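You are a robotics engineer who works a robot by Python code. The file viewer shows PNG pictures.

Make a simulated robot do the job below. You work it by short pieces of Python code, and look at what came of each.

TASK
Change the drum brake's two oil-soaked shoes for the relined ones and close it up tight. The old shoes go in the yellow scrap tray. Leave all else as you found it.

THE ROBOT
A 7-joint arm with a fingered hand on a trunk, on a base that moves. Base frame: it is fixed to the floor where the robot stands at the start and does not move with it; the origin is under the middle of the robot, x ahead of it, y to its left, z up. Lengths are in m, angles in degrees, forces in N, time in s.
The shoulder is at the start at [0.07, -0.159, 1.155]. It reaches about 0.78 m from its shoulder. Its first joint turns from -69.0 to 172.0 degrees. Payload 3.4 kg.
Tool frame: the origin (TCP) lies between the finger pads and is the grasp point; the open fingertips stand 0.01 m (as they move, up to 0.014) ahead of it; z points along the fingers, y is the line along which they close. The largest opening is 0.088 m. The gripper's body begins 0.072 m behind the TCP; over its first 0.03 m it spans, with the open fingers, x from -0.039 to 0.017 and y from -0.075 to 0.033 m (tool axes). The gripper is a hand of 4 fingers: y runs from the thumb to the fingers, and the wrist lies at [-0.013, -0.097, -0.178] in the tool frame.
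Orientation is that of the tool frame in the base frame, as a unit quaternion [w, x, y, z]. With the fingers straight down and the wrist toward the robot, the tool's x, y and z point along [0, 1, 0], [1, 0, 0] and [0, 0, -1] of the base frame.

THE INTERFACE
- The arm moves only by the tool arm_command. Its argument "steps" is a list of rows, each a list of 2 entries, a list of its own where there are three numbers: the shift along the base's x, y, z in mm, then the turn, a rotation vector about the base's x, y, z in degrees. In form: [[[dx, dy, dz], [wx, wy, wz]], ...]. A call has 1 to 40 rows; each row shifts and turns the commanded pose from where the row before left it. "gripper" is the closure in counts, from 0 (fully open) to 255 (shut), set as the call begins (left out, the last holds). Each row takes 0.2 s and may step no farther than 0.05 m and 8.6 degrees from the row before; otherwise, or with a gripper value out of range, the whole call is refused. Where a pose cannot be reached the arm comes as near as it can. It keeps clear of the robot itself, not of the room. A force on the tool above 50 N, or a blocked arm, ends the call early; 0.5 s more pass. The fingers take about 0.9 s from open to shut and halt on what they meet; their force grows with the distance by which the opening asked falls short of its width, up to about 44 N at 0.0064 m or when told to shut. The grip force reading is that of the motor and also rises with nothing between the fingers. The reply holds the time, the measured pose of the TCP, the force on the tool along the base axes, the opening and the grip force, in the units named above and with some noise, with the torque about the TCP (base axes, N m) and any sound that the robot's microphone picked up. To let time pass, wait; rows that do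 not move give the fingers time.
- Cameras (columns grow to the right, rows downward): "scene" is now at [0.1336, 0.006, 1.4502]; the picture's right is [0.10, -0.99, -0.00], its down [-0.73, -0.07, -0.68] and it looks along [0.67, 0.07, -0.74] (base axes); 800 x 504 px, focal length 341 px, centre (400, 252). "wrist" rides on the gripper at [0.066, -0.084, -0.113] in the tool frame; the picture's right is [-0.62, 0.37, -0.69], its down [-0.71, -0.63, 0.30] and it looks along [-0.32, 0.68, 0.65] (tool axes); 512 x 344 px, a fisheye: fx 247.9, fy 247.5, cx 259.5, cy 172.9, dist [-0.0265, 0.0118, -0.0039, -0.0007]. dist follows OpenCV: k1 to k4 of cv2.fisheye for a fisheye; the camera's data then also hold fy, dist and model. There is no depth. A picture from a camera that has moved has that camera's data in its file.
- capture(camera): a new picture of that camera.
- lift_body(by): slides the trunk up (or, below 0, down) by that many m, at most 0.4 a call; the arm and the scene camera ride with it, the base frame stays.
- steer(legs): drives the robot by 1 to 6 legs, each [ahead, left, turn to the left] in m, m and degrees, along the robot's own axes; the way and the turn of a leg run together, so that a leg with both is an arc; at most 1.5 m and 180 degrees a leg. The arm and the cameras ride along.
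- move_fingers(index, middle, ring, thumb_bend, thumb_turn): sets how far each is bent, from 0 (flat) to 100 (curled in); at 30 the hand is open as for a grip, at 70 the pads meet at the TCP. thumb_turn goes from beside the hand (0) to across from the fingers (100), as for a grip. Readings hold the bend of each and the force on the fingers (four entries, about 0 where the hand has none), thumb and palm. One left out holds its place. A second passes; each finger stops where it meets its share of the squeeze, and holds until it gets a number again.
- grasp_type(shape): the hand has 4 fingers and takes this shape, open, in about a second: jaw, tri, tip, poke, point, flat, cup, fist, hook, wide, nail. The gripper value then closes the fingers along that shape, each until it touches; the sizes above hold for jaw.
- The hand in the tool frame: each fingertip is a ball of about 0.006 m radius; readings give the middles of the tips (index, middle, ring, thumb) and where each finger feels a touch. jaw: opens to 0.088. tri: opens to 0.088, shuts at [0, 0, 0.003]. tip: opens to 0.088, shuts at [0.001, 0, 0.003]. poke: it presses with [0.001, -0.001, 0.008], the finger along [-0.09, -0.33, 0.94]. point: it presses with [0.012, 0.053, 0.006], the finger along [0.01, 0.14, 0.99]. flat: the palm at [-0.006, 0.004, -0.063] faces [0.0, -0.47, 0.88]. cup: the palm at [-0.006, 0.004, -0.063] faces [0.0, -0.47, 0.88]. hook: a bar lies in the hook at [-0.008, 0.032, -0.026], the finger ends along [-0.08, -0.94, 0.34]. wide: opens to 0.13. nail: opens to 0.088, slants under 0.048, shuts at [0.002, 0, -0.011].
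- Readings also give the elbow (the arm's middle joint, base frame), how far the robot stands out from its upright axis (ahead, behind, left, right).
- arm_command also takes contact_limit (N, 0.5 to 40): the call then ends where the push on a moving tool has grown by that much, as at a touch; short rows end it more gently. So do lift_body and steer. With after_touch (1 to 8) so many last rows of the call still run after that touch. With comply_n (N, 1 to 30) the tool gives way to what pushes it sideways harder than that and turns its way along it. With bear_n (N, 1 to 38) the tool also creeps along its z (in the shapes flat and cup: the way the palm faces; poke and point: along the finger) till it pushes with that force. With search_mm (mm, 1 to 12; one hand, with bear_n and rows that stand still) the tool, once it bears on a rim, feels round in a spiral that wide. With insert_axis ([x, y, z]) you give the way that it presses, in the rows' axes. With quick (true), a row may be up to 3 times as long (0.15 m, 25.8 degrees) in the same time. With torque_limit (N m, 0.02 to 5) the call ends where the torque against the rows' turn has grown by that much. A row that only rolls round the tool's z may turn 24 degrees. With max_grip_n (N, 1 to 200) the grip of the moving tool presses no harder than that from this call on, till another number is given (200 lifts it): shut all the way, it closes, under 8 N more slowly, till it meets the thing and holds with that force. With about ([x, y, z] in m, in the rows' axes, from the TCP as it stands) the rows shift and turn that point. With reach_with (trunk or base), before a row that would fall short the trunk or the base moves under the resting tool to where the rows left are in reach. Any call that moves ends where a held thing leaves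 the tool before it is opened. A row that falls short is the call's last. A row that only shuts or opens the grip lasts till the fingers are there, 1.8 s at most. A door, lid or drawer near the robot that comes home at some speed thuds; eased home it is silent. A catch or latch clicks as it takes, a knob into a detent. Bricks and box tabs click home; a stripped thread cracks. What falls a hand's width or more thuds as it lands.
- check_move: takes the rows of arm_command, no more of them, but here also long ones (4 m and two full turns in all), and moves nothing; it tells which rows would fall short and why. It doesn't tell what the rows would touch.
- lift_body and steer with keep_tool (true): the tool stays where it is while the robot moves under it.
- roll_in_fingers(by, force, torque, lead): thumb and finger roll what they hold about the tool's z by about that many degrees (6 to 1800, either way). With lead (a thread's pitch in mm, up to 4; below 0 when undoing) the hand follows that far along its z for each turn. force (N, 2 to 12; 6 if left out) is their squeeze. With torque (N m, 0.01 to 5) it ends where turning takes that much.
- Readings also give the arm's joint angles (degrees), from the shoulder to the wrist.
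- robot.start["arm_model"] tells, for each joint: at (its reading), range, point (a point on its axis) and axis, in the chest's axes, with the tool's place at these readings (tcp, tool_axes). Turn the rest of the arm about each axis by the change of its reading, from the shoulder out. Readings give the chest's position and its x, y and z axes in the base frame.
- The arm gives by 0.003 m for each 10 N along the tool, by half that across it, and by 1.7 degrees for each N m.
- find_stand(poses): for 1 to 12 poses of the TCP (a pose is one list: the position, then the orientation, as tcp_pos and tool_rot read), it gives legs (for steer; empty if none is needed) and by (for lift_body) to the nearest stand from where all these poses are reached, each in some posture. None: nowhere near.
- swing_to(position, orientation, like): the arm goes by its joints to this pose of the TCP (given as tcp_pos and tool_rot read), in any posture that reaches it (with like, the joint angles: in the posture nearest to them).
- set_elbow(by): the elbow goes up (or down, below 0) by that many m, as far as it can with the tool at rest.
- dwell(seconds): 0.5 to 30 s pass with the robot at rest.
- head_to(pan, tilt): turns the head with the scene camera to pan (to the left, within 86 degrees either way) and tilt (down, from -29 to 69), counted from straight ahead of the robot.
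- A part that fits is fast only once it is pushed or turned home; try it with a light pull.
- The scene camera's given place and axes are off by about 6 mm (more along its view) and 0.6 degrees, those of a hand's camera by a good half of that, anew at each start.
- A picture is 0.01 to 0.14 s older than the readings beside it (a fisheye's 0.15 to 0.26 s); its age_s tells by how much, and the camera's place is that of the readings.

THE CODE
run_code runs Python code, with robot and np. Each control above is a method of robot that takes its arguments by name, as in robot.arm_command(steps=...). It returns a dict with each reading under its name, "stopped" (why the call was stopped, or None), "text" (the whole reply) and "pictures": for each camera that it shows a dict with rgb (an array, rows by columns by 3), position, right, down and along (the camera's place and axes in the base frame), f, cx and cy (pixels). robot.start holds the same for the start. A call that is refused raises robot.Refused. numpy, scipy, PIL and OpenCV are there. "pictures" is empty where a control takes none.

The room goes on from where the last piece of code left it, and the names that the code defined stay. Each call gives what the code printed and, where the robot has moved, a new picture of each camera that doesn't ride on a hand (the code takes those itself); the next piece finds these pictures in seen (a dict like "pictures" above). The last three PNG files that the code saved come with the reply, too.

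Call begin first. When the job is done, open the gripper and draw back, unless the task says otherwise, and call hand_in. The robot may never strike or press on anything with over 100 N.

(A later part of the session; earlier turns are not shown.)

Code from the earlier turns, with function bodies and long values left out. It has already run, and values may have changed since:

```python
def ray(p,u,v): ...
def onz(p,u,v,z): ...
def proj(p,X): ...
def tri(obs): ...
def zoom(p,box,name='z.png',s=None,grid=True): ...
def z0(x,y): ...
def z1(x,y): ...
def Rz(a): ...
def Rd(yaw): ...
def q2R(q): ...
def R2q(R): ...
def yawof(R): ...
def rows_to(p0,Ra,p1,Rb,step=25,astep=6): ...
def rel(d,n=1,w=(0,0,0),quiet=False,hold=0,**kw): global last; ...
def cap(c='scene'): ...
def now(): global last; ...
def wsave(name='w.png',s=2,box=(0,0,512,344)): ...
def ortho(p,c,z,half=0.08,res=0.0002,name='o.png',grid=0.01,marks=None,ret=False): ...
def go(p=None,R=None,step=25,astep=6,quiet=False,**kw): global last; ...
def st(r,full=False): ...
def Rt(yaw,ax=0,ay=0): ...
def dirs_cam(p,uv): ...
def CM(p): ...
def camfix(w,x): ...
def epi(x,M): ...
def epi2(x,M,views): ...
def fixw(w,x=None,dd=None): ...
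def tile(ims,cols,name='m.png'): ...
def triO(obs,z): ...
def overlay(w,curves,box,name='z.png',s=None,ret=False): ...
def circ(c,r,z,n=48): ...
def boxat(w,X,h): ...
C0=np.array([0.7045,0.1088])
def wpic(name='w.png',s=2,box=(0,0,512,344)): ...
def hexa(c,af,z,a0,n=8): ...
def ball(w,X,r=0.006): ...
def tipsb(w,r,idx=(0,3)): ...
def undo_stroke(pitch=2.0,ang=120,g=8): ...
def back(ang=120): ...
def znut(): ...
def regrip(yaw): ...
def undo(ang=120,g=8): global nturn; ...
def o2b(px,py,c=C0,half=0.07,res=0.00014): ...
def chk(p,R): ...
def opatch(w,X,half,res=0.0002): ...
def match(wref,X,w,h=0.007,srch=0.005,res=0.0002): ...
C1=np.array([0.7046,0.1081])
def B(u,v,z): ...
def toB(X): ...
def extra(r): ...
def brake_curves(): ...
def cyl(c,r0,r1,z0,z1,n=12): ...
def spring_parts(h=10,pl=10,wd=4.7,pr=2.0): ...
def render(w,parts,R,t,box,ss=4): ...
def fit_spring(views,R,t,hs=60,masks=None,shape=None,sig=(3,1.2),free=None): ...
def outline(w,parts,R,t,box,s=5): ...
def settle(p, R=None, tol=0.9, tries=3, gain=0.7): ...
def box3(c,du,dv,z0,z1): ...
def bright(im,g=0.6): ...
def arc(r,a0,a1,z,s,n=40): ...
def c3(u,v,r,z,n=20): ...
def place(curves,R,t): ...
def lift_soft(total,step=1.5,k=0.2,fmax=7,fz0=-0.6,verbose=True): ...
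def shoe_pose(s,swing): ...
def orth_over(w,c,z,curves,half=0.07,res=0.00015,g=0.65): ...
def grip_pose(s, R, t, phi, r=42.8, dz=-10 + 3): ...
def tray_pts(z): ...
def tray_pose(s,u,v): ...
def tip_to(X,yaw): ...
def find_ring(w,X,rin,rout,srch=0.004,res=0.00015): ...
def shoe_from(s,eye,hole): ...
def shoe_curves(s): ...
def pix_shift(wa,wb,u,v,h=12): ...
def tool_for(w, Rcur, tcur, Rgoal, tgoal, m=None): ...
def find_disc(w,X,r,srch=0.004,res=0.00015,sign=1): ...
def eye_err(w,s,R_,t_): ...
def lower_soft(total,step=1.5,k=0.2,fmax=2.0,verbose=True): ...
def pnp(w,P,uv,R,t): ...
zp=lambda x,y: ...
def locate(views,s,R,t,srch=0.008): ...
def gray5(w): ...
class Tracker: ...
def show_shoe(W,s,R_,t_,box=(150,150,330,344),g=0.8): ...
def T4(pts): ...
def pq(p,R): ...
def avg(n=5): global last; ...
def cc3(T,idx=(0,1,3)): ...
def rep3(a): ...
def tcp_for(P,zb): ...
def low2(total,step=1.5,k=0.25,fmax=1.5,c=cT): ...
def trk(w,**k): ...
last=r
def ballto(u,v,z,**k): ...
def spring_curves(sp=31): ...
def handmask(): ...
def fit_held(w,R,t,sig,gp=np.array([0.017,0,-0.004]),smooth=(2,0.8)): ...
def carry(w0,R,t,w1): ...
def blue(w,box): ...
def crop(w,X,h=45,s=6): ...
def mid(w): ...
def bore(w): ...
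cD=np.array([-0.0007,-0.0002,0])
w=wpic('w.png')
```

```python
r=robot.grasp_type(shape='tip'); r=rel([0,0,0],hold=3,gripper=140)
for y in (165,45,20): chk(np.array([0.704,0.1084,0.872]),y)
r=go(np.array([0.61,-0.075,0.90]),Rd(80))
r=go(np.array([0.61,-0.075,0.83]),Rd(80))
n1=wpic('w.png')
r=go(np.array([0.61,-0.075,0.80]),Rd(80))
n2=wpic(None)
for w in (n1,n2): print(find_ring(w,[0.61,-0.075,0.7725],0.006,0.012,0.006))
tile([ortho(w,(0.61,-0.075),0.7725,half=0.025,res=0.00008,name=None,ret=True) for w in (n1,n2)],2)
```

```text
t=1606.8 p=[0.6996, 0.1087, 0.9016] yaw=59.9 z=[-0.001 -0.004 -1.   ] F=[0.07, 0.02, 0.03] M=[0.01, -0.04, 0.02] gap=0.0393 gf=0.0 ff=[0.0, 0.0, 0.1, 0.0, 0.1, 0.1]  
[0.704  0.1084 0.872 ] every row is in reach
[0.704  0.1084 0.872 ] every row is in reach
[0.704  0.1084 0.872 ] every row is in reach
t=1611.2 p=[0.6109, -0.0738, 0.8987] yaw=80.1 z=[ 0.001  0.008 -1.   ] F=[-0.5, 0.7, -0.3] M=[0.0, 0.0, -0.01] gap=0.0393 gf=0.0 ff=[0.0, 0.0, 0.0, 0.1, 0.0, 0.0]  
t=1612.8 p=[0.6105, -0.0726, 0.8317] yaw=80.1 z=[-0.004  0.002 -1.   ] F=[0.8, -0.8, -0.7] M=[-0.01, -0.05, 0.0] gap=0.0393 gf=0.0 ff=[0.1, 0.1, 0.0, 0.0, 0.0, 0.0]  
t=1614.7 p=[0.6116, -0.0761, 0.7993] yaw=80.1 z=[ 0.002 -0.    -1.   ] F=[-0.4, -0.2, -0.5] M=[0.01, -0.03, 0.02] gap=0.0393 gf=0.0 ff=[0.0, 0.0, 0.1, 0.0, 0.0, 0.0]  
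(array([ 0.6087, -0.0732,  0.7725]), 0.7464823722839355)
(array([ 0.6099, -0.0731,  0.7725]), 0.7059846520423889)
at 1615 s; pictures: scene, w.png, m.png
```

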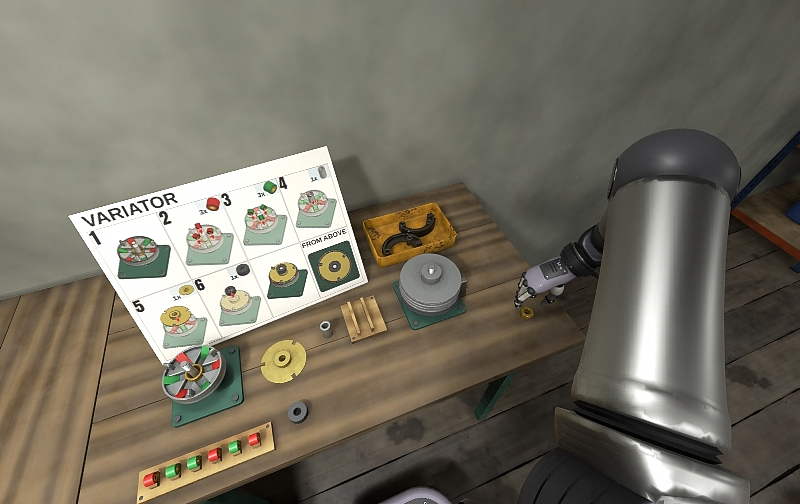

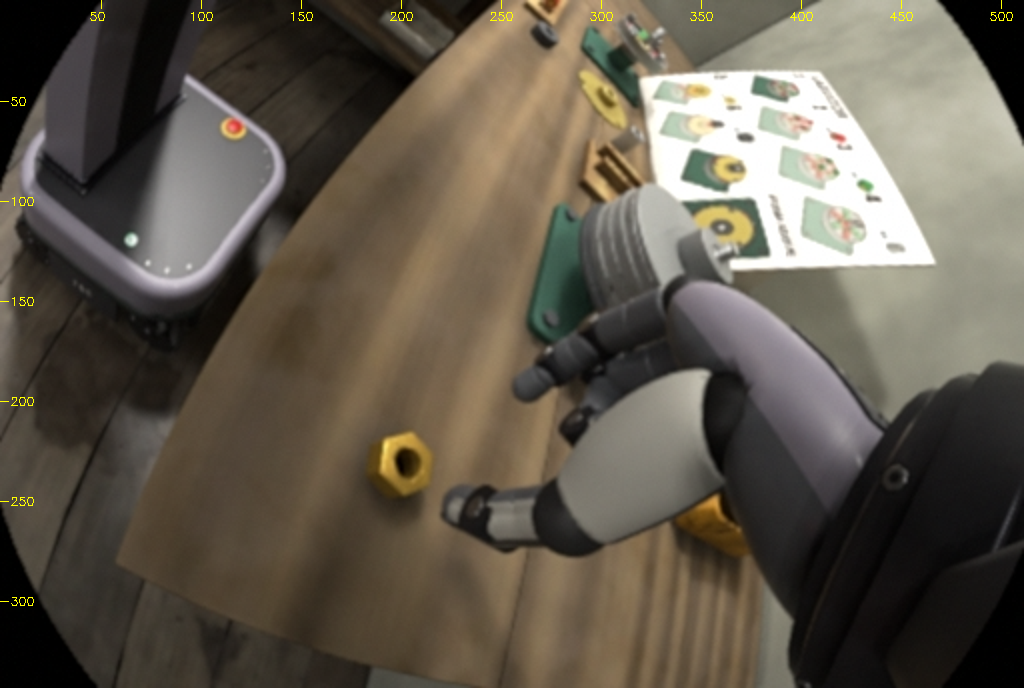

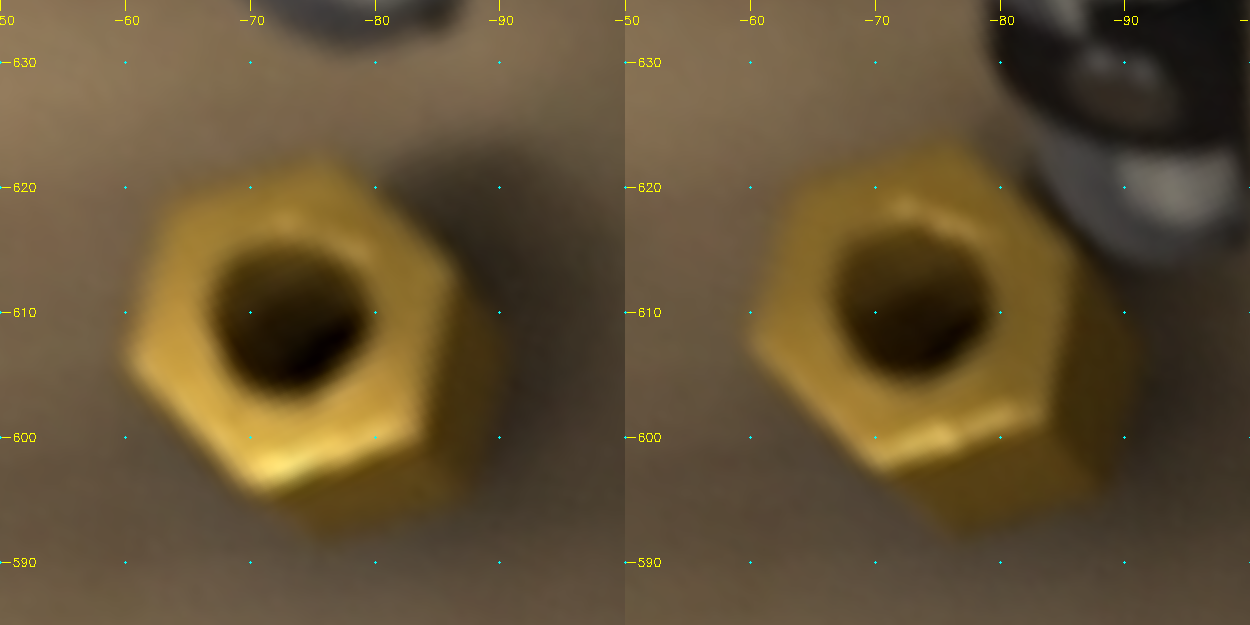

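```python
pg=np.array([0.6097,-0.0730,0.7715])
r=go(pg+[0,0,0.010],Rd(77),step=8)
r=go(pg,Rd(77),step=3,contact_limit=2.5)
wpre=settle(pg,tol=0.7)
r=rel([0,0,0],hold=8,gripper=255,max_grip_n=10)
a=avg(2); print(a['p'],a['T'][[0,3]],a['F'],a['ff'],last.get('touch'))
wg=wpic(None)
r=rel([0,0,10],n=5,hold=3)
wl=wpic(None)
ims=[]
for w in (wpre,wg,wl):
    m=mid(w); zt=m[2]+0.001
    X,q=find_ring(w,[m[0],m[1],zt],0.006,0.0115,0.004); print((w['R'].T@(X-m)*1000).round(1),q)
    ims.append(overlay(w,[hexa(m,0.0235,zt,77),circ(m[:2],0.0062,zt,24)],(215,180,295,260),None,s=7,ret=True))
tile(ims,3)
```

```text
!! off by 3.5 mm 0.1 deg 
t=1616.7 p=[0.6065, -0.0743, 0.7821] yaw=77.0 z=[-0.    -0.002 -1.   ] F=[0.6, -0.7, 0.2] M=[0.0, -0.03, 0.02] gap=0.0393 gf=0.0 ff=[0.0, 0.1, 0.0, 0.1, 0.1, 0.0]  
t=1618.4 p=[0.6102, -0.072, 0.7713] yaw=76.6 z=[-0.002 -0.002 -1.   ] F=[0.3, 0.5, 0.3] M=[0.01, 0.0, -0.03] gap=0.0393 gf=0.0 ff=[0.0, 0.0, 0.0, 0.0, 0.1, 0.1]  
settled, err [ 0.1 -0.1 -0.4] yaw 76.6
t=1623.1 p=[0.6099, -0.0724, 0.771] yaw=76.6 z=[-0.002 -0.002 -1.   ] F=[-0.14, -0.06, 0.11] M=[-0.01, 0.04, 0.0] gap=0.0203 gf=10.1 ff=[8.6, 0.1, 0.1, 0.0, 8.7, 0.0]  touch: [[0.0003, 0.0111, 0.003], -, -, [-0.0001, -0.0124, 0.0017]]
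[ 0.6099 -0.0725  0.771 ] [[-0.0005  0.0143  0.0041]
 [ 0.0005 -0.0158  0.0018]] [ 0.16 -0.06 -0.18] [8.65 0.05 0.   0.05 8.75 0.05] [[0.0, 0.0122, 0.0033], None, None, [-0.0001, -0.012, 0.002]]
t=1626.3 p=[0.6109, -0.0729, 0.7817] yaw=76.6 z=[-0.002 -0.002 -1.   ] F=[-0.12, -0.05, -0.54] M=[0.01, 0.0, -0.02] gap=0.0203 gf=10.0 ff=[8.7, 0.0, 0.0, 0.0, 8.7, 0.0]  touch: [[0.0004, 0.0123, 0.0024], -, -, [0.0003, -0.0122, 0.0026]]
[ 1. -0. -1.] 0.6855711936950684
[ 1.6  2.5 -1. ] 0.5839250087738037
[ 1.8  2.6 -1. ] 0.5187973380088806
at 1627 s; pictures: scene, m.png
```

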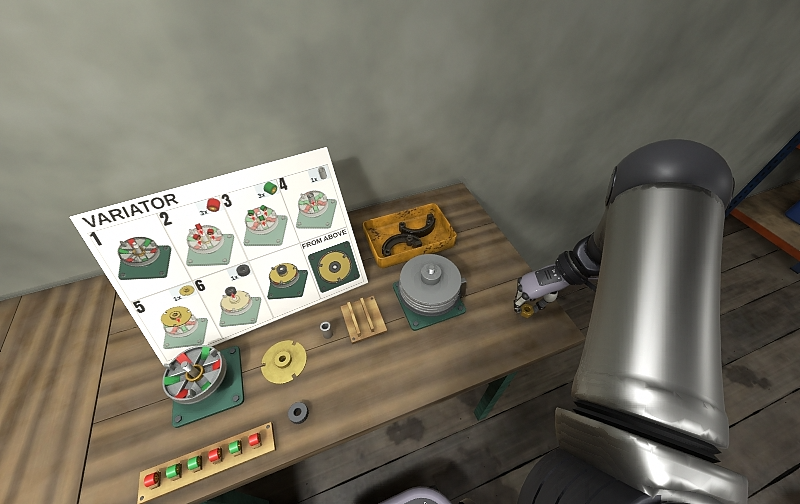

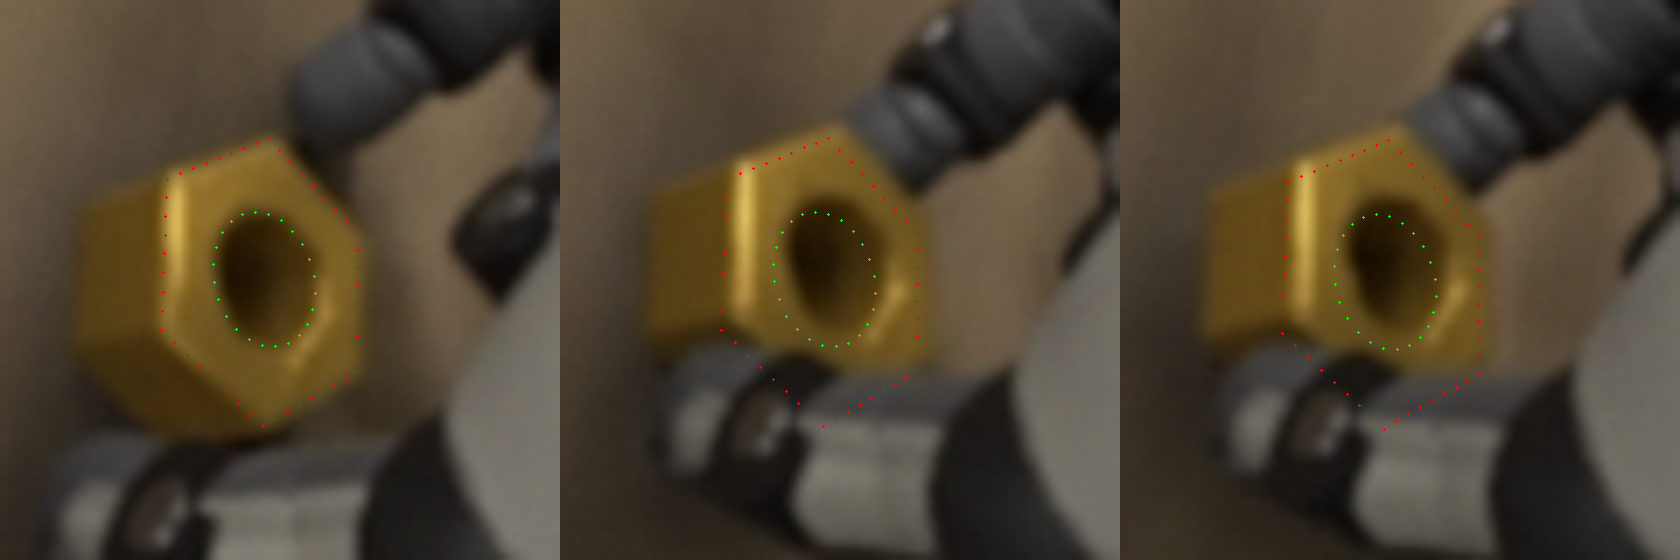

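```python
r=rel([0,0,130],n=8,hold=1)
r=go(np.array([0.7040,0.1084,0.912]),Rd(100))
r=go(np.array([0.7040,0.1100,0.908]),Rd(155))
print(r['joint angles'])
w=wpic('w.png')
m=mid(w); nc=m+w['R']@np.array([0,0.0016,-0.001])
print(find_disc(w,[*C1[:2],0.872],0.0052,0.004))
overlay(w,[hexa(nc,0.0235,nc[2],yawof(w['R'])),circ(nc[:2],0.0062,nc[2],24),circ(C1,0.0055,0.872,20),circ(C1,0.0195,0.860,40),circ(C1,0.0062,0.860,20)],(170,180,300,280),'z.png',s=9)
```

```text
t=1628.9 p=[0.6115, -0.0726, 0.9121] yaw=76.6 z=[-0.002 -0.002 -1.   ] F=[0.8, -0.5, -1.1] M=[-0.02, -0.01, -0.01] gap=0.0203 gf=9.6 ff=[8.7, 0.0, 0.0, 0.0, 8.6, 0.0]  touch: [[-0.0001, 0.0126, 0.0031], -, -, [-0.0003, -0.0129, 0.0019]]
!! off by 3.5 mm 0.1 deg touch: [[0.0, 0.012, 0.0032], -, -, [-0.0003, -0.0117, 0.0021]]
t=1631.7 p=[0.7029, 0.1064, 0.9093] yaw=100.0 z=[ 0.    -0.002 -1.   ] F=[0.3, 0.6, -1.3] M=[-0.02, 0.0, 0.01] gap=0.0203 gf=10.4 ff=[8.5, 0.1, 0.0, 0.0, 8.6, 0.0]  touch: [[0.0, 0.012, 0.0032], -, -, [-0.0003, -0.0117, 0.0021]]
t=1634.7 p=[0.7036, 0.1115, 0.9093] yaw=155.2 z=[-0.005 -0.003 -1.   ] F=[-0.6, -0.1, -1.2] M=[0.02, 0.03, 0.03] gap=0.0203 gf=10.1 ff=[8.7, 0.1, 0.1, 0.0, 8.7, 0.0]  touch: [[0.0006, 0.0118, 0.003], -, -, [-0.0003, -0.0115, 0.0021]]
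[117.2, -1.5, -27.5, 65.0, -149.4, 96.0, 2.2]
(array([0.7033, 0.1095, 0.872 ]), 0.7673898339271545)
at 1635 s; pictures: scene, w.png, z.png
```

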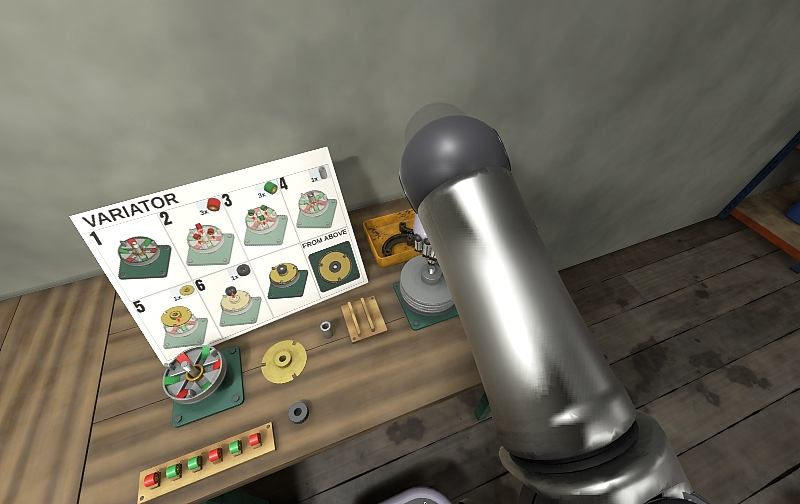

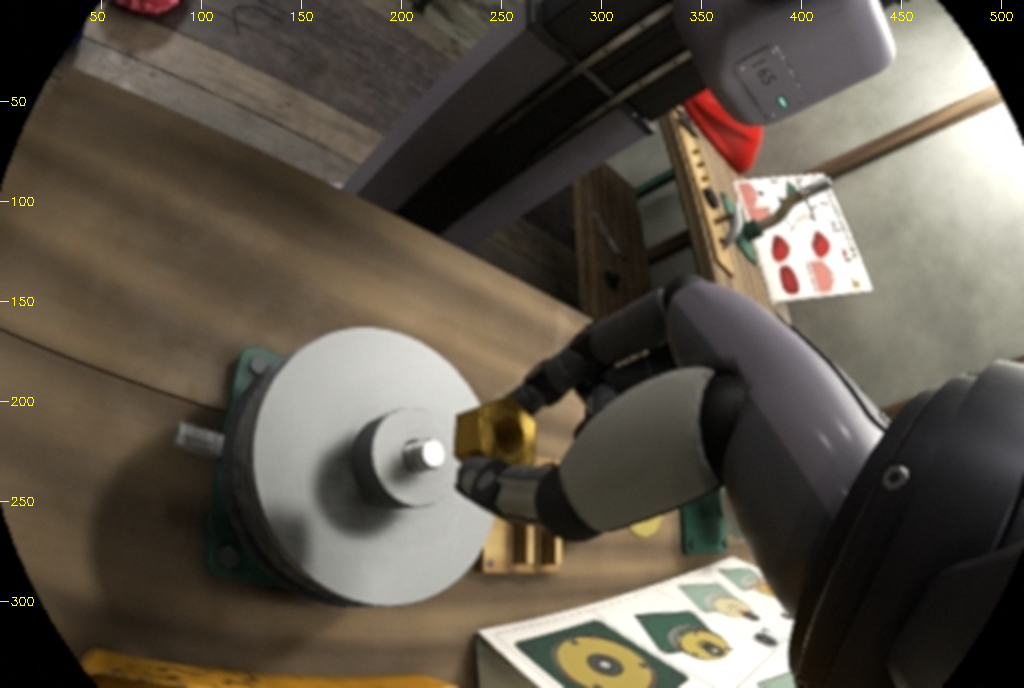

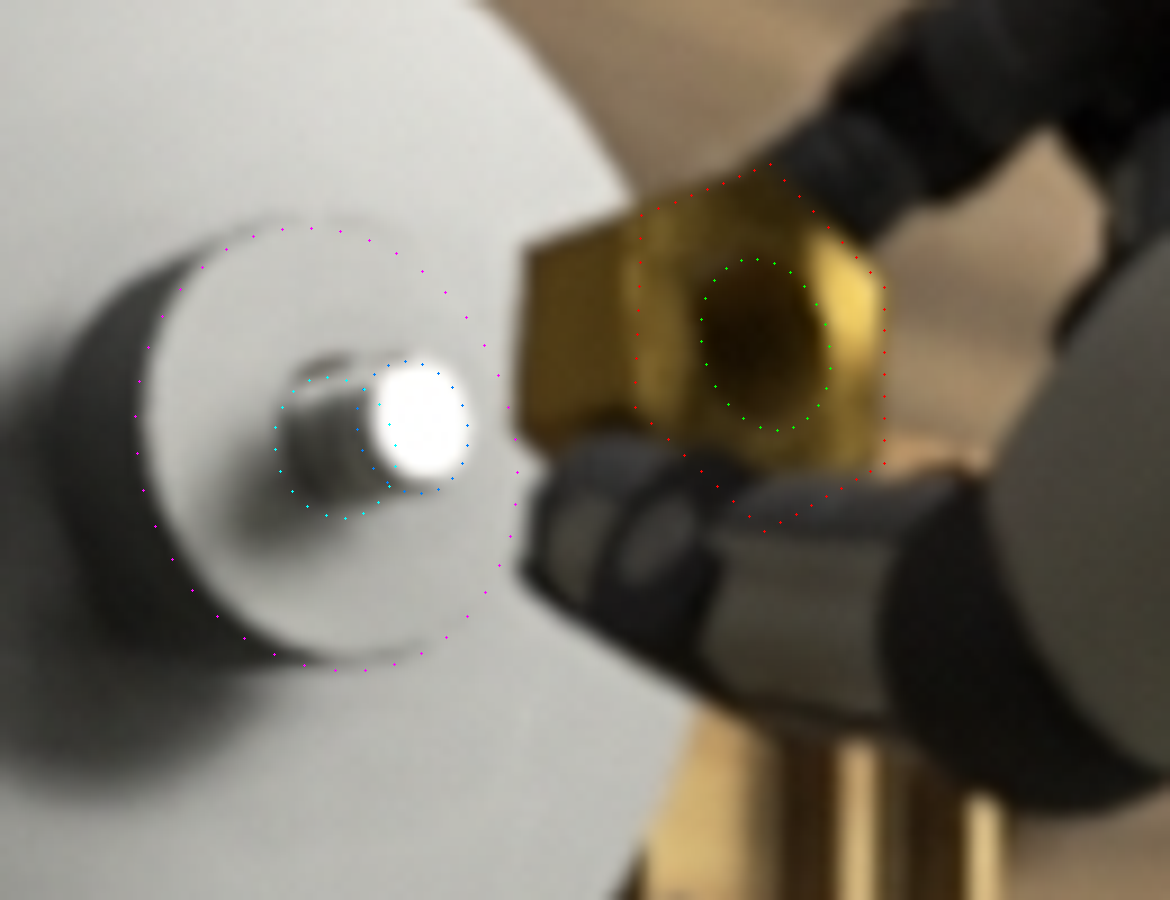

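```python
CN=np.array([0.7046,0.1087])
pT=np.array([*CN,0.8865])
r=go(pT,Rd(155),step=5)
w=settle(pT,tol=0.6,tries=4)
r=low2(12,step=1.0,fmax=1.0,c=np.zeros(3),k=0.3)
w=wpic(None); m=mid(w); nc=m+w['R']@np.array([0,0.0016,-0.001])
overlay(w,[hexa(nc,0.0235,nc[2],yawof(w['R'])),circ(nc[:2],0.0062,nc[2],24),circ([0.7033,0.1095],0.0195,0.860,40)],(180,170,300,270),'z.png',s=9)
```

```text
t=1637.1 p=[0.7065, 0.1076, 0.8858] yaw=155.2 z=[ 0.003 -0.005 -1.   ] F=[-0.2, -0.2, -1.2] M=[-0.01, 0.03, -0.02] gap=0.0203 gf=9.8 ff=[8.7, 0.0, 0.0, 0.0, 8.7, 0.0]  touch: [[0.0005, 0.0115, 0.0028], -, -, [-0.0007, -0.0119, 0.0017]]
settled, err [ 0.5 -0.2 -0.2] yaw 155.2
1.0 [704.4 109.1 884.1] [ 0.15  0.14 -0.45] [8.6, 0.0] 8.6  
2.0 [704.  108.  885.2] [-0.24  0.04 -0.19] [8.6, 0.1] 8.5  
3.0 [703.9 109.3 884. ] [ 0.14 -0.04 -0.55] [8.6, 0.0] 8.6  
4.0 [705.2 108.8 882.5] [-0.05 -0.54 -0.68] [8.5, 0.0] 8.5  
5.0 [703.8 108.5 882.2] [ 0.05 -0.09 -0.48] [8.6, 0.0] 8.7  
6.0 [703.8 108.5 882.3] [-0.27  0.   -0.29] [8.6, 0.0] 8.5  
7.0 [703.8 108.9 880.9] [ 0.33 -0.52 -0.41] [8.8, 0.0] 9.1  
8.0 [703.7 107.8 879.2] [ 0.25  0.12 -0.47] [9.0, 0.1] 9.0  
9.0 [704.5 109.7 877.4] [-0.19 -0.08 -0.45] [9.0, 0.0] 9.1  
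10.0 [705.  109.7 877.8] [-0.59 -0.28 -0.55] [9.2, 0.0] 8.8  
11.0 [704.9 109.4 877.4] [-0.32  0.67  1.66] [9.2, 0.1] 9.2
at 1652 s; pictures: scene, z.png
```

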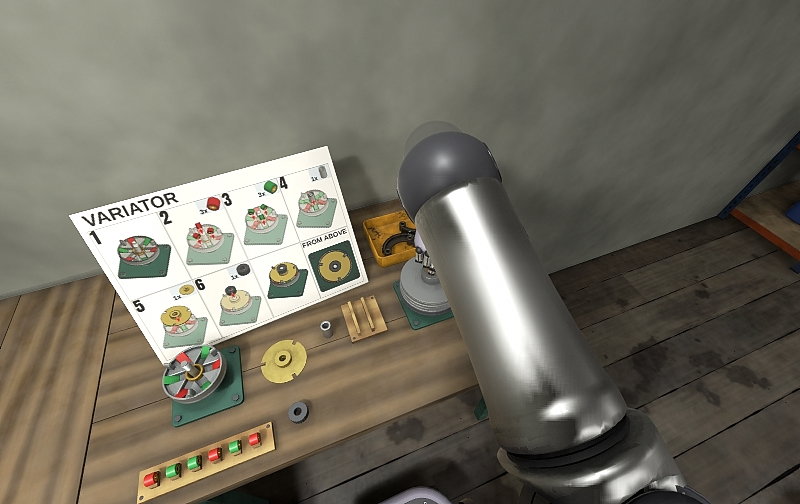

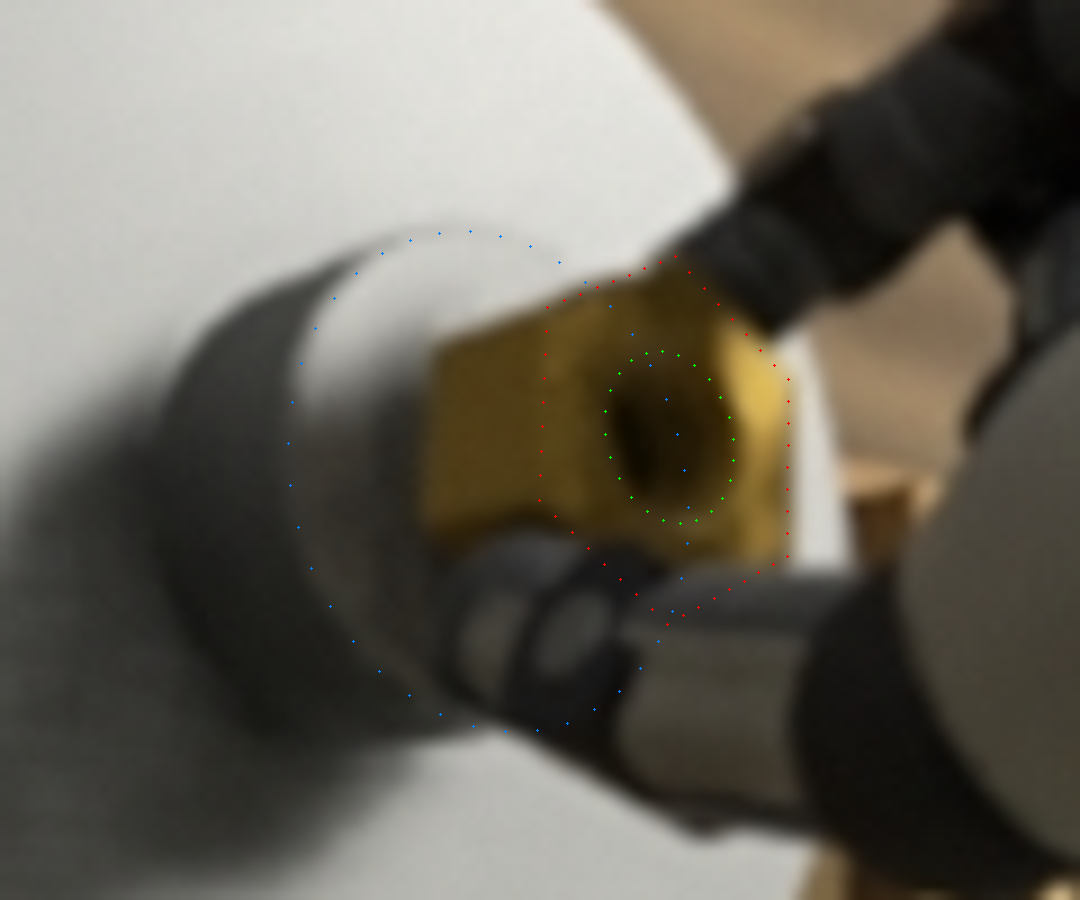

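```python
def snd(r): return ' '.join(l for l in r['text'].split('\n') if 'sound' in l or 'heard' in l or 'click' in l or 'crack' in l)
chk(now()[0],35)
r=rel([0,0,-0.3],n=10,w=(0,0,-60),hold=3,torque_limit=0.15); print(snd(r))
if not r['stopped']:
    r=rel([0,0,-0.3],n=10,w=(0,0,-60),hold=3,torque_limit=0.15); print(snd(r))
print(r['joint angles'])
w=wpic(None); m=mid(w); nc=m+w['R']@np.array([0,0.0016,-0.001])
overlay(w,[hexa(nc,0.0235,nc[2],yawof(w['R'])),circ(nc[:2],0.0062,nc[2],24)],(180,170,300,270),'z.png',s=9)
```

```text
[0.7049 0.1094 0.8774] every row is in reach
t=1655.7 p=[0.7051, 0.1093, 0.8773] yaw=95.3 z=[-0.004 -0.008 -1.   ] F=[1.62, 0.16, 0.84] M=[0.01, 0.02, 0.01] gap=0.0188 gf=9.9 ff=[9.8, 0.1, 0.0, 0.0, 9.0, 0.1]  touch: [[-0.0004, 0.012, 0.0033], -, -, [0.0, -0.0123, 0.0012]]

t=1658.4 p=[0.7039, 0.1068, 0.8761] yaw=34.7 z=[-0.005 -0.006 -1.   ] F=[2.56, -0.37, 0.05] M=[0.01, -0.02, 0.05] gap=0.019 gf=10.1 ff=[10.0, 0.0, 0.0, 0.0, 8.3, 0.0]  touch: [[0.0003, 0.0118, 0.003], -, -, [-0.0005, -0.0122, 0.002]]

[133.5, -4.3, -30.0, 113.3, -80.4, 47.7, 49.7]
at 1659 s; pictures: scene, z.png
```

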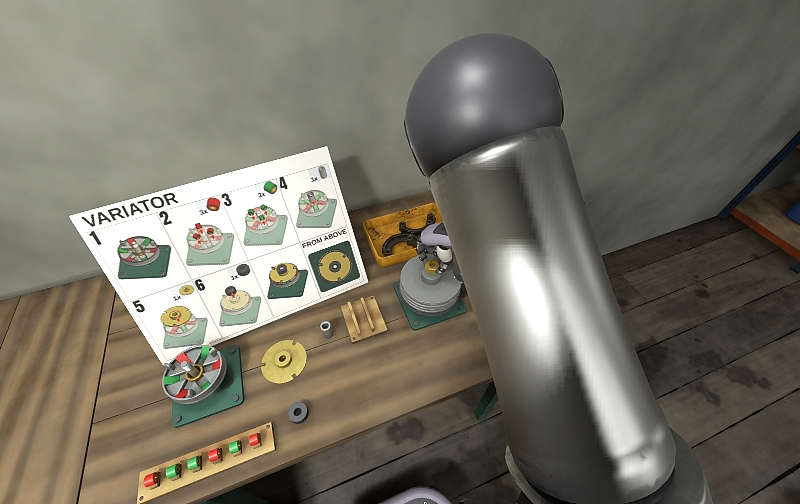

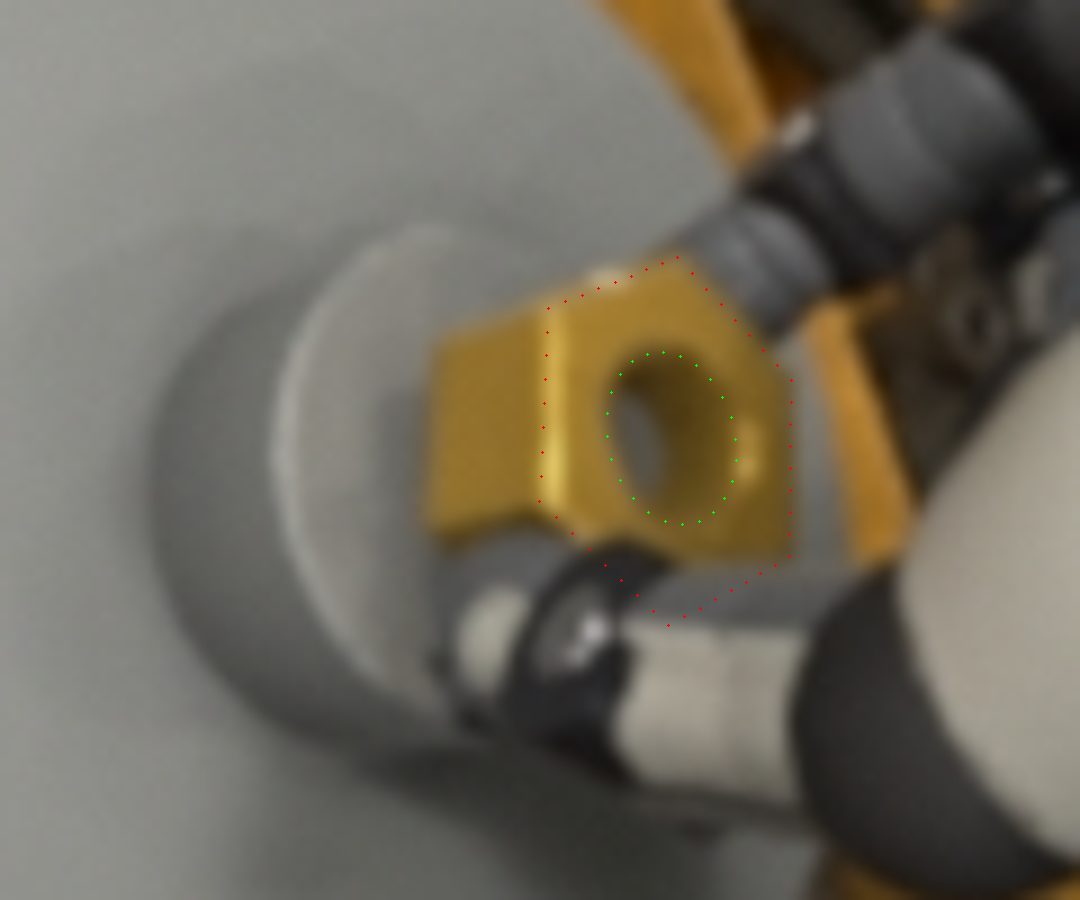

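```python
r=rel([0.8,0,0],hold=3)
fs=[]
for k in range(4):
    r=rel([0,0,0.8],hold=3,quiet=True); fs.append((r['tcp_pos'][2],r['mean force']))
    if r['mean force'][2]<-2: break
print(fs)
r=rel([0,0,-0.8*len(fs)],hold=3)
```

```text
t=1659.8 p=[0.7041, 0.1067, 0.8761] yaw=34.8 z=[-0.006 -0.003 -1.   ] F=[1.61, -0.71, 0.08] M=[0.01, 0.01, 0.0] gap=0.019 gf=10.4 ff=[9.2, 0.0, 0.0, 0.1, 8.8, 0.0]  touch: [[-0.0001, 0.0123, 0.0031], -, -, [0.0004, -0.0114, 0.003]]
[(0.8761, [0.79, -1.16, -0.21]), (0.8765, [0.56, -1.82, -2.04])]
t=1662.5 p=[0.704, 0.107, 0.876] yaw=34.8 z=[-0.007 -0.005 -1.   ] F=[1.4, -2.51, -0.26] M=[0.03, -0.01, 0.0] gap=0.019 gf=9.6 ff=[8.7, 0.1, 0.0, 0.0, 9.2, 0.0]  touch: [[0.001, 0.0116, 0.0029], -, -, [-0.0003, -0.0122, 0.0019]]
at 1663 s; pictures: scene
```

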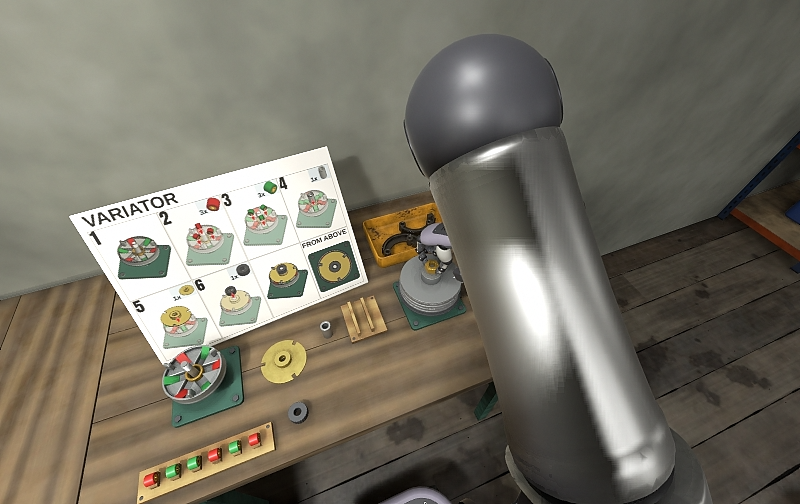

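```python
CN=np.array([0.7046,0.1083]); nturn=120; Z0=0.8770
def zn(): return max(Z0-1.8e-3*nturn/360,0.8712)
def reg(yaw):
    rel([0,0,0],hold=1,gripper=140,quiet=True)
    go([*CN,zn()],yaw,astep=8,quiet=True)
    go([*CN,zn()],yaw,astep=8,quiet=True)
def doup(ang=120,g=10,tl=0.12,y0=155):
    global nturn
    reg(y0)
    r=rel([0,0,0],hold=3,gripper=255,max_grip_n=g,quiet=True); f0=r['mean force']; gap0=r['finger_gap']; ya=yawof(q2R(r['tool_rot']))
    r=rel([0,0,-1.8*ang/360],n=int(ang/6),w=(0,0,-ang),hold=3,quiet=True,torque_limit=tl)
    yb=yawof(q2R(r['tool_rot'])); nturn+=ya-yb
    print(round(nturn),'gap',gap0,r['finger_gap'],'F0',f0,'F1',r.get('mean force',r['force']),'M',r['moment'],'p',r['tcp_pos'],'yaw',round(yb,1),r['stopped'] or '',snd(r))
    return r
def nutpic(name=None,s=6):
    w=wpic(None); m=mid(w); nc=np.array([*CN,m[2]+0.001])+w['R']@np.array([0,0.0016,0])
    return overlay(w,[hexa(nc,0.0235,nc[2],yawof(w['R'])),circ(nc[:2],0.0062,nc[2],24)],(190,175,290,265),name,s=s,ret=True)
ims=[]
for k in range(4):
    r=doup(); ims.append(nutpic())
    if r['stopped']: break
tile(ims,2)
```

```text
!! off by 3.4 mm 0.5 deg 
240 gap 0.0175 0.0172 F0 [-0.29, 0.21, 0.1] F1 [1.31, 1.81, 0.13] M [0.02, -0.03, 0.02] p [0.7046, 0.1078, 0.8746] yaw 35.0  
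360 gap 0.0161 0.0156 F0 [-1.43, 0.47, 0.09] F1 [1.65, -1.33, -0.14] M [0.03, -0.06, 0.03] p [0.7069, 0.1087, 0.8751] yaw 35.2  
480 gap 0.0205 0.0201 F0 [0.02, -0.08, -0.02] F1 [0.66, 1.32, 0.29] M [0.01, -0.03, 0.04] p [0.7041, 0.1087, 0.8747] yaw 35.2  
600 gap 0.0186 0.0184 F0 [-0.56, 0.28, 0.13] F1 [2.71, -1.88, 0.22] M [0.01, -0.06, -0.01] p [0.7045, 0.1072, 0.874] yaw 34.8
at 1719 s; pictures: scene, m.png
```

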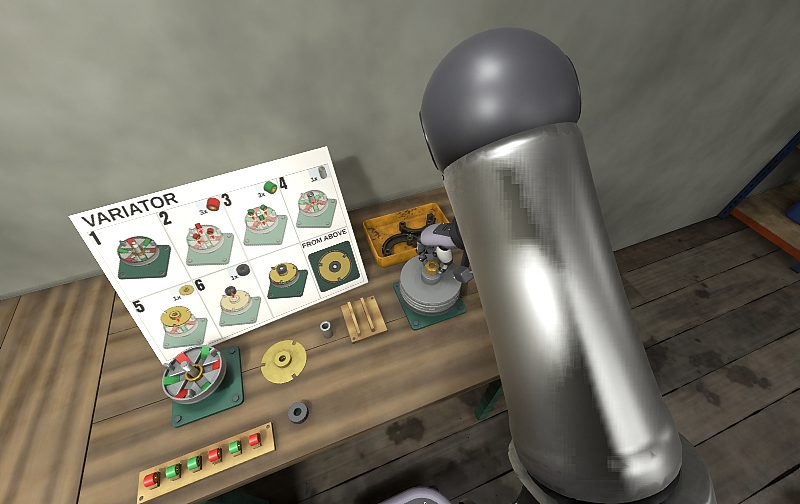

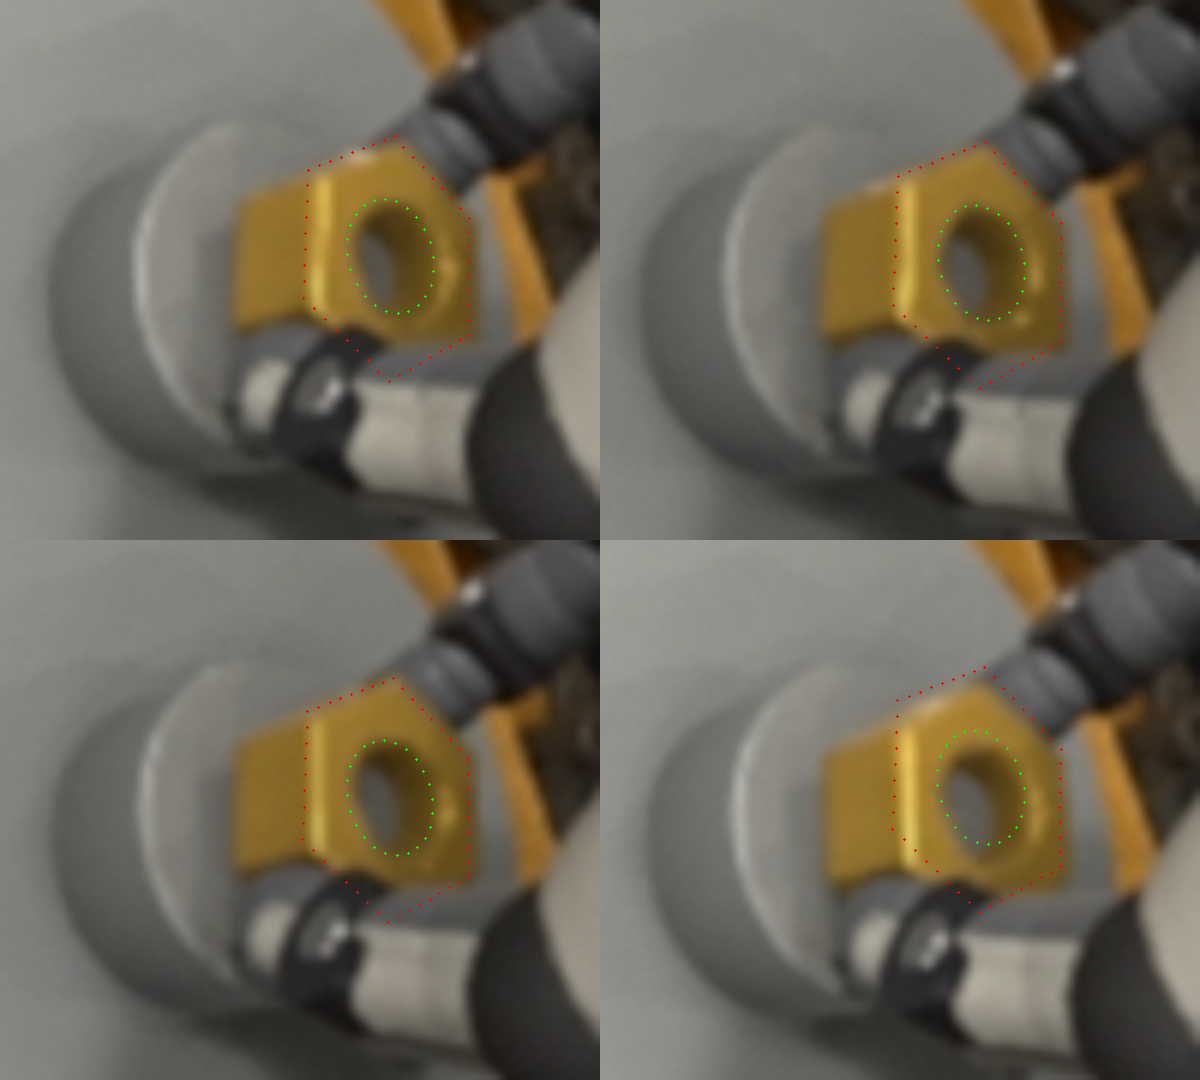

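```python
ims=[]
for k in range(6):
    r=doup(); ims.append(nutpic(s=5))
    if r['stopped']: break
tile(ims,3)
```

```text
720 gap 0.0164 0.0145 F0 [-1.31, 0.8, 0.01] F1 [4.09, -1.15, -0.03] M [0.0, -0.03, 0.04] p [0.7063, 0.1091, 0.8732] yaw 34.8  
840 gap 0.0169 0.0157 F0 [-0.13, 0.74, 0.03] F1 [4.55, -0.42, -0.06] M [0.02, -0.04, 0.03] p [0.7056, 0.108, 0.8733] yaw 34.8  
961 gap 0.0201 0.0188 F0 [0.27, -0.4, -0.01] F1 [2.95, -2.51, -0.34] M [-0.01, 0.0, 0.01] p [0.7047, 0.1087, 0.8724] yaw 34.8  
1081 gap 0.0179 0.0185 F0 [-0.2, 0.07, 0.19] F1 [2.06, -2.75, -0.09] M [0.01, -0.05, 0.03] p [0.7042, 0.108, 0.8717] yaw 34.5  
1201 gap 0.0197 0.0197 F0 [-0.01, 0.39, 0.07] F1 [2.17, -0.83, -0.14] M [-0.01, 0.04, 0.04] p [0.7054, 0.1086, 0.8716] yaw 35.0  
1322 gap 0.02 0.0188 F0 [-0.38, 0.07, 0.15] F1 [2.98, 1.55, -0.33] M [-0.01, -0.01, 0.03] p [0.7029, 0.1078, 0.8721] yaw 34.8
at 1805 s; pictures: scene, m.png
```

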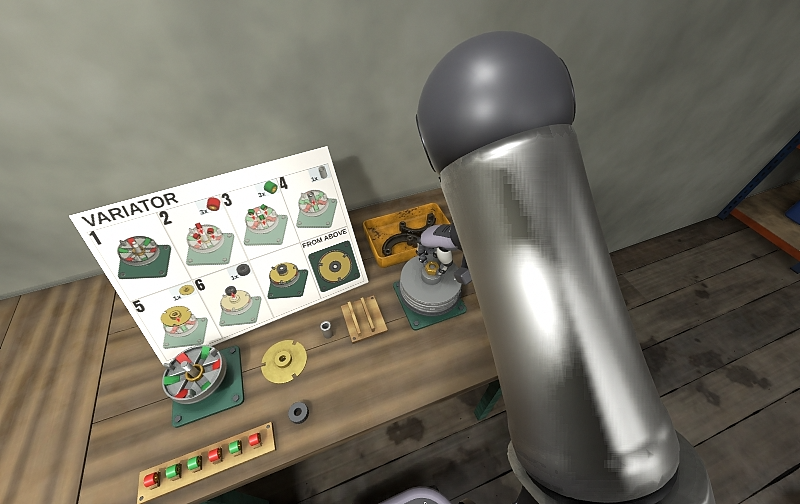

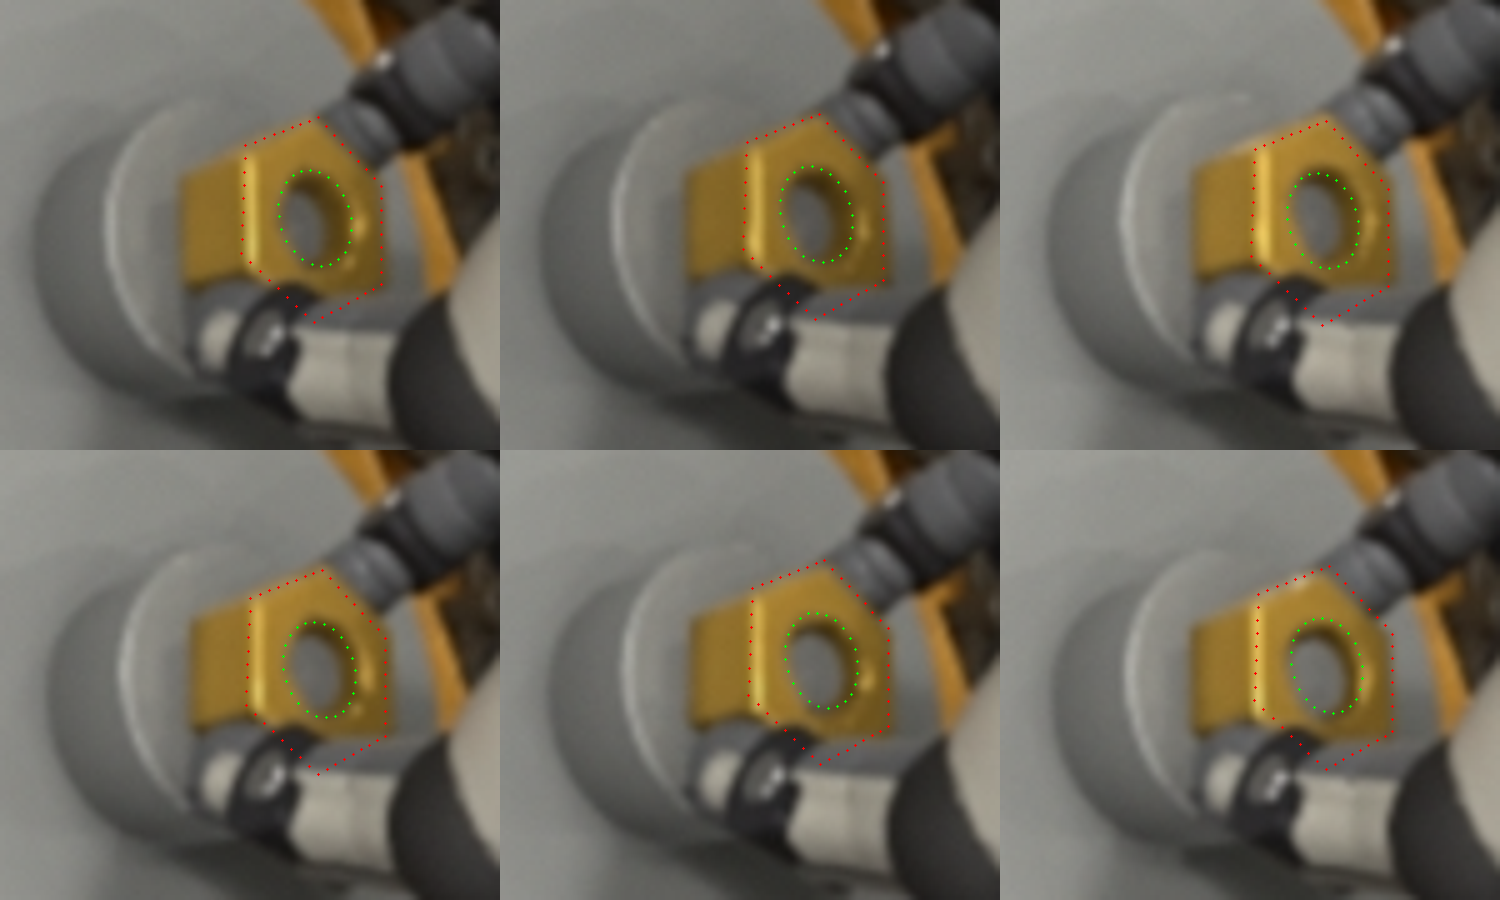

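```python
def mz(n=4):
    global last
    rs=[robot.dwell(seconds=0.5) for _ in range(n)]; last=rs[-1]
    return float(np.mean([r['moment'][2] for r in rs]))
def fine(ang=120,stp=20,g=10,lim=0.10,y0=155):
    global nturn
    reg(y0)
    r=rel([0,0,0],hold=3,gripper=255,max_grip_n=g,quiet=True); ya=yawof(q2R(r['tool_rot'])); m0=mz(3); print('grip',r['finger_gap'],round(m0,3))
    for k in range(int(ang/stp)):
        r=rel([0,0,-1.8*stp/360],n=max(1,int(stp/4)),w=(0,0,-stp),hold=1,quiet=True,torque_limit=lim+0.04); s_=snd(r)
        m=mz(3); yb=yawof(q2R(last['tool_rot'])); nturn+=ya-yb; ya=yb
        print(round(nturn),'yaw',round(yb,1),'Mz',round(m,3),last['mean force'],last['finger_gap'],last['finger forces'][0],r['stopped'] or '',s_)
        if r['stopped'] or m>lim: return True
    return False
for j in range(3):
    if fine(): break
nutpic('z.png',9)
```

```text
grip 0.0212 0.013
1341 yaw 135.2 Mz 0.033 [1.55, 0.33, 0.23] 0.0216 8.0  
1361 yaw 115.1 Mz 0.023 [2.51, -1.23, 0.1] 0.0218 7.7  
1381 yaw 94.9 Mz 0.007 [2.16, -1.59, -0.15] 0.0218 7.7  
1401 yaw 74.9 Mz 0.04 [2.58, 0.1, -0.11] 0.0218 8.9  
1421 yaw 55.1 Mz 0.043 [1.16, -1.41, 0.43] 0.0194 7.5  
1441 yaw 35.0 Mz 0.023 [0.24, -2.08, -0.07] 0.0206 8.1  
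grip 0.019 0.007
1461 yaw 135.2 Mz 0.043 [-0.12, -0.39, -0.4] 0.0187 9.8  
1481 yaw 115.1 Mz 0.113 [-0.36, 0.32, -0.11] 0.018 10.7
at 1851 s; pictures: scene, z.png
```

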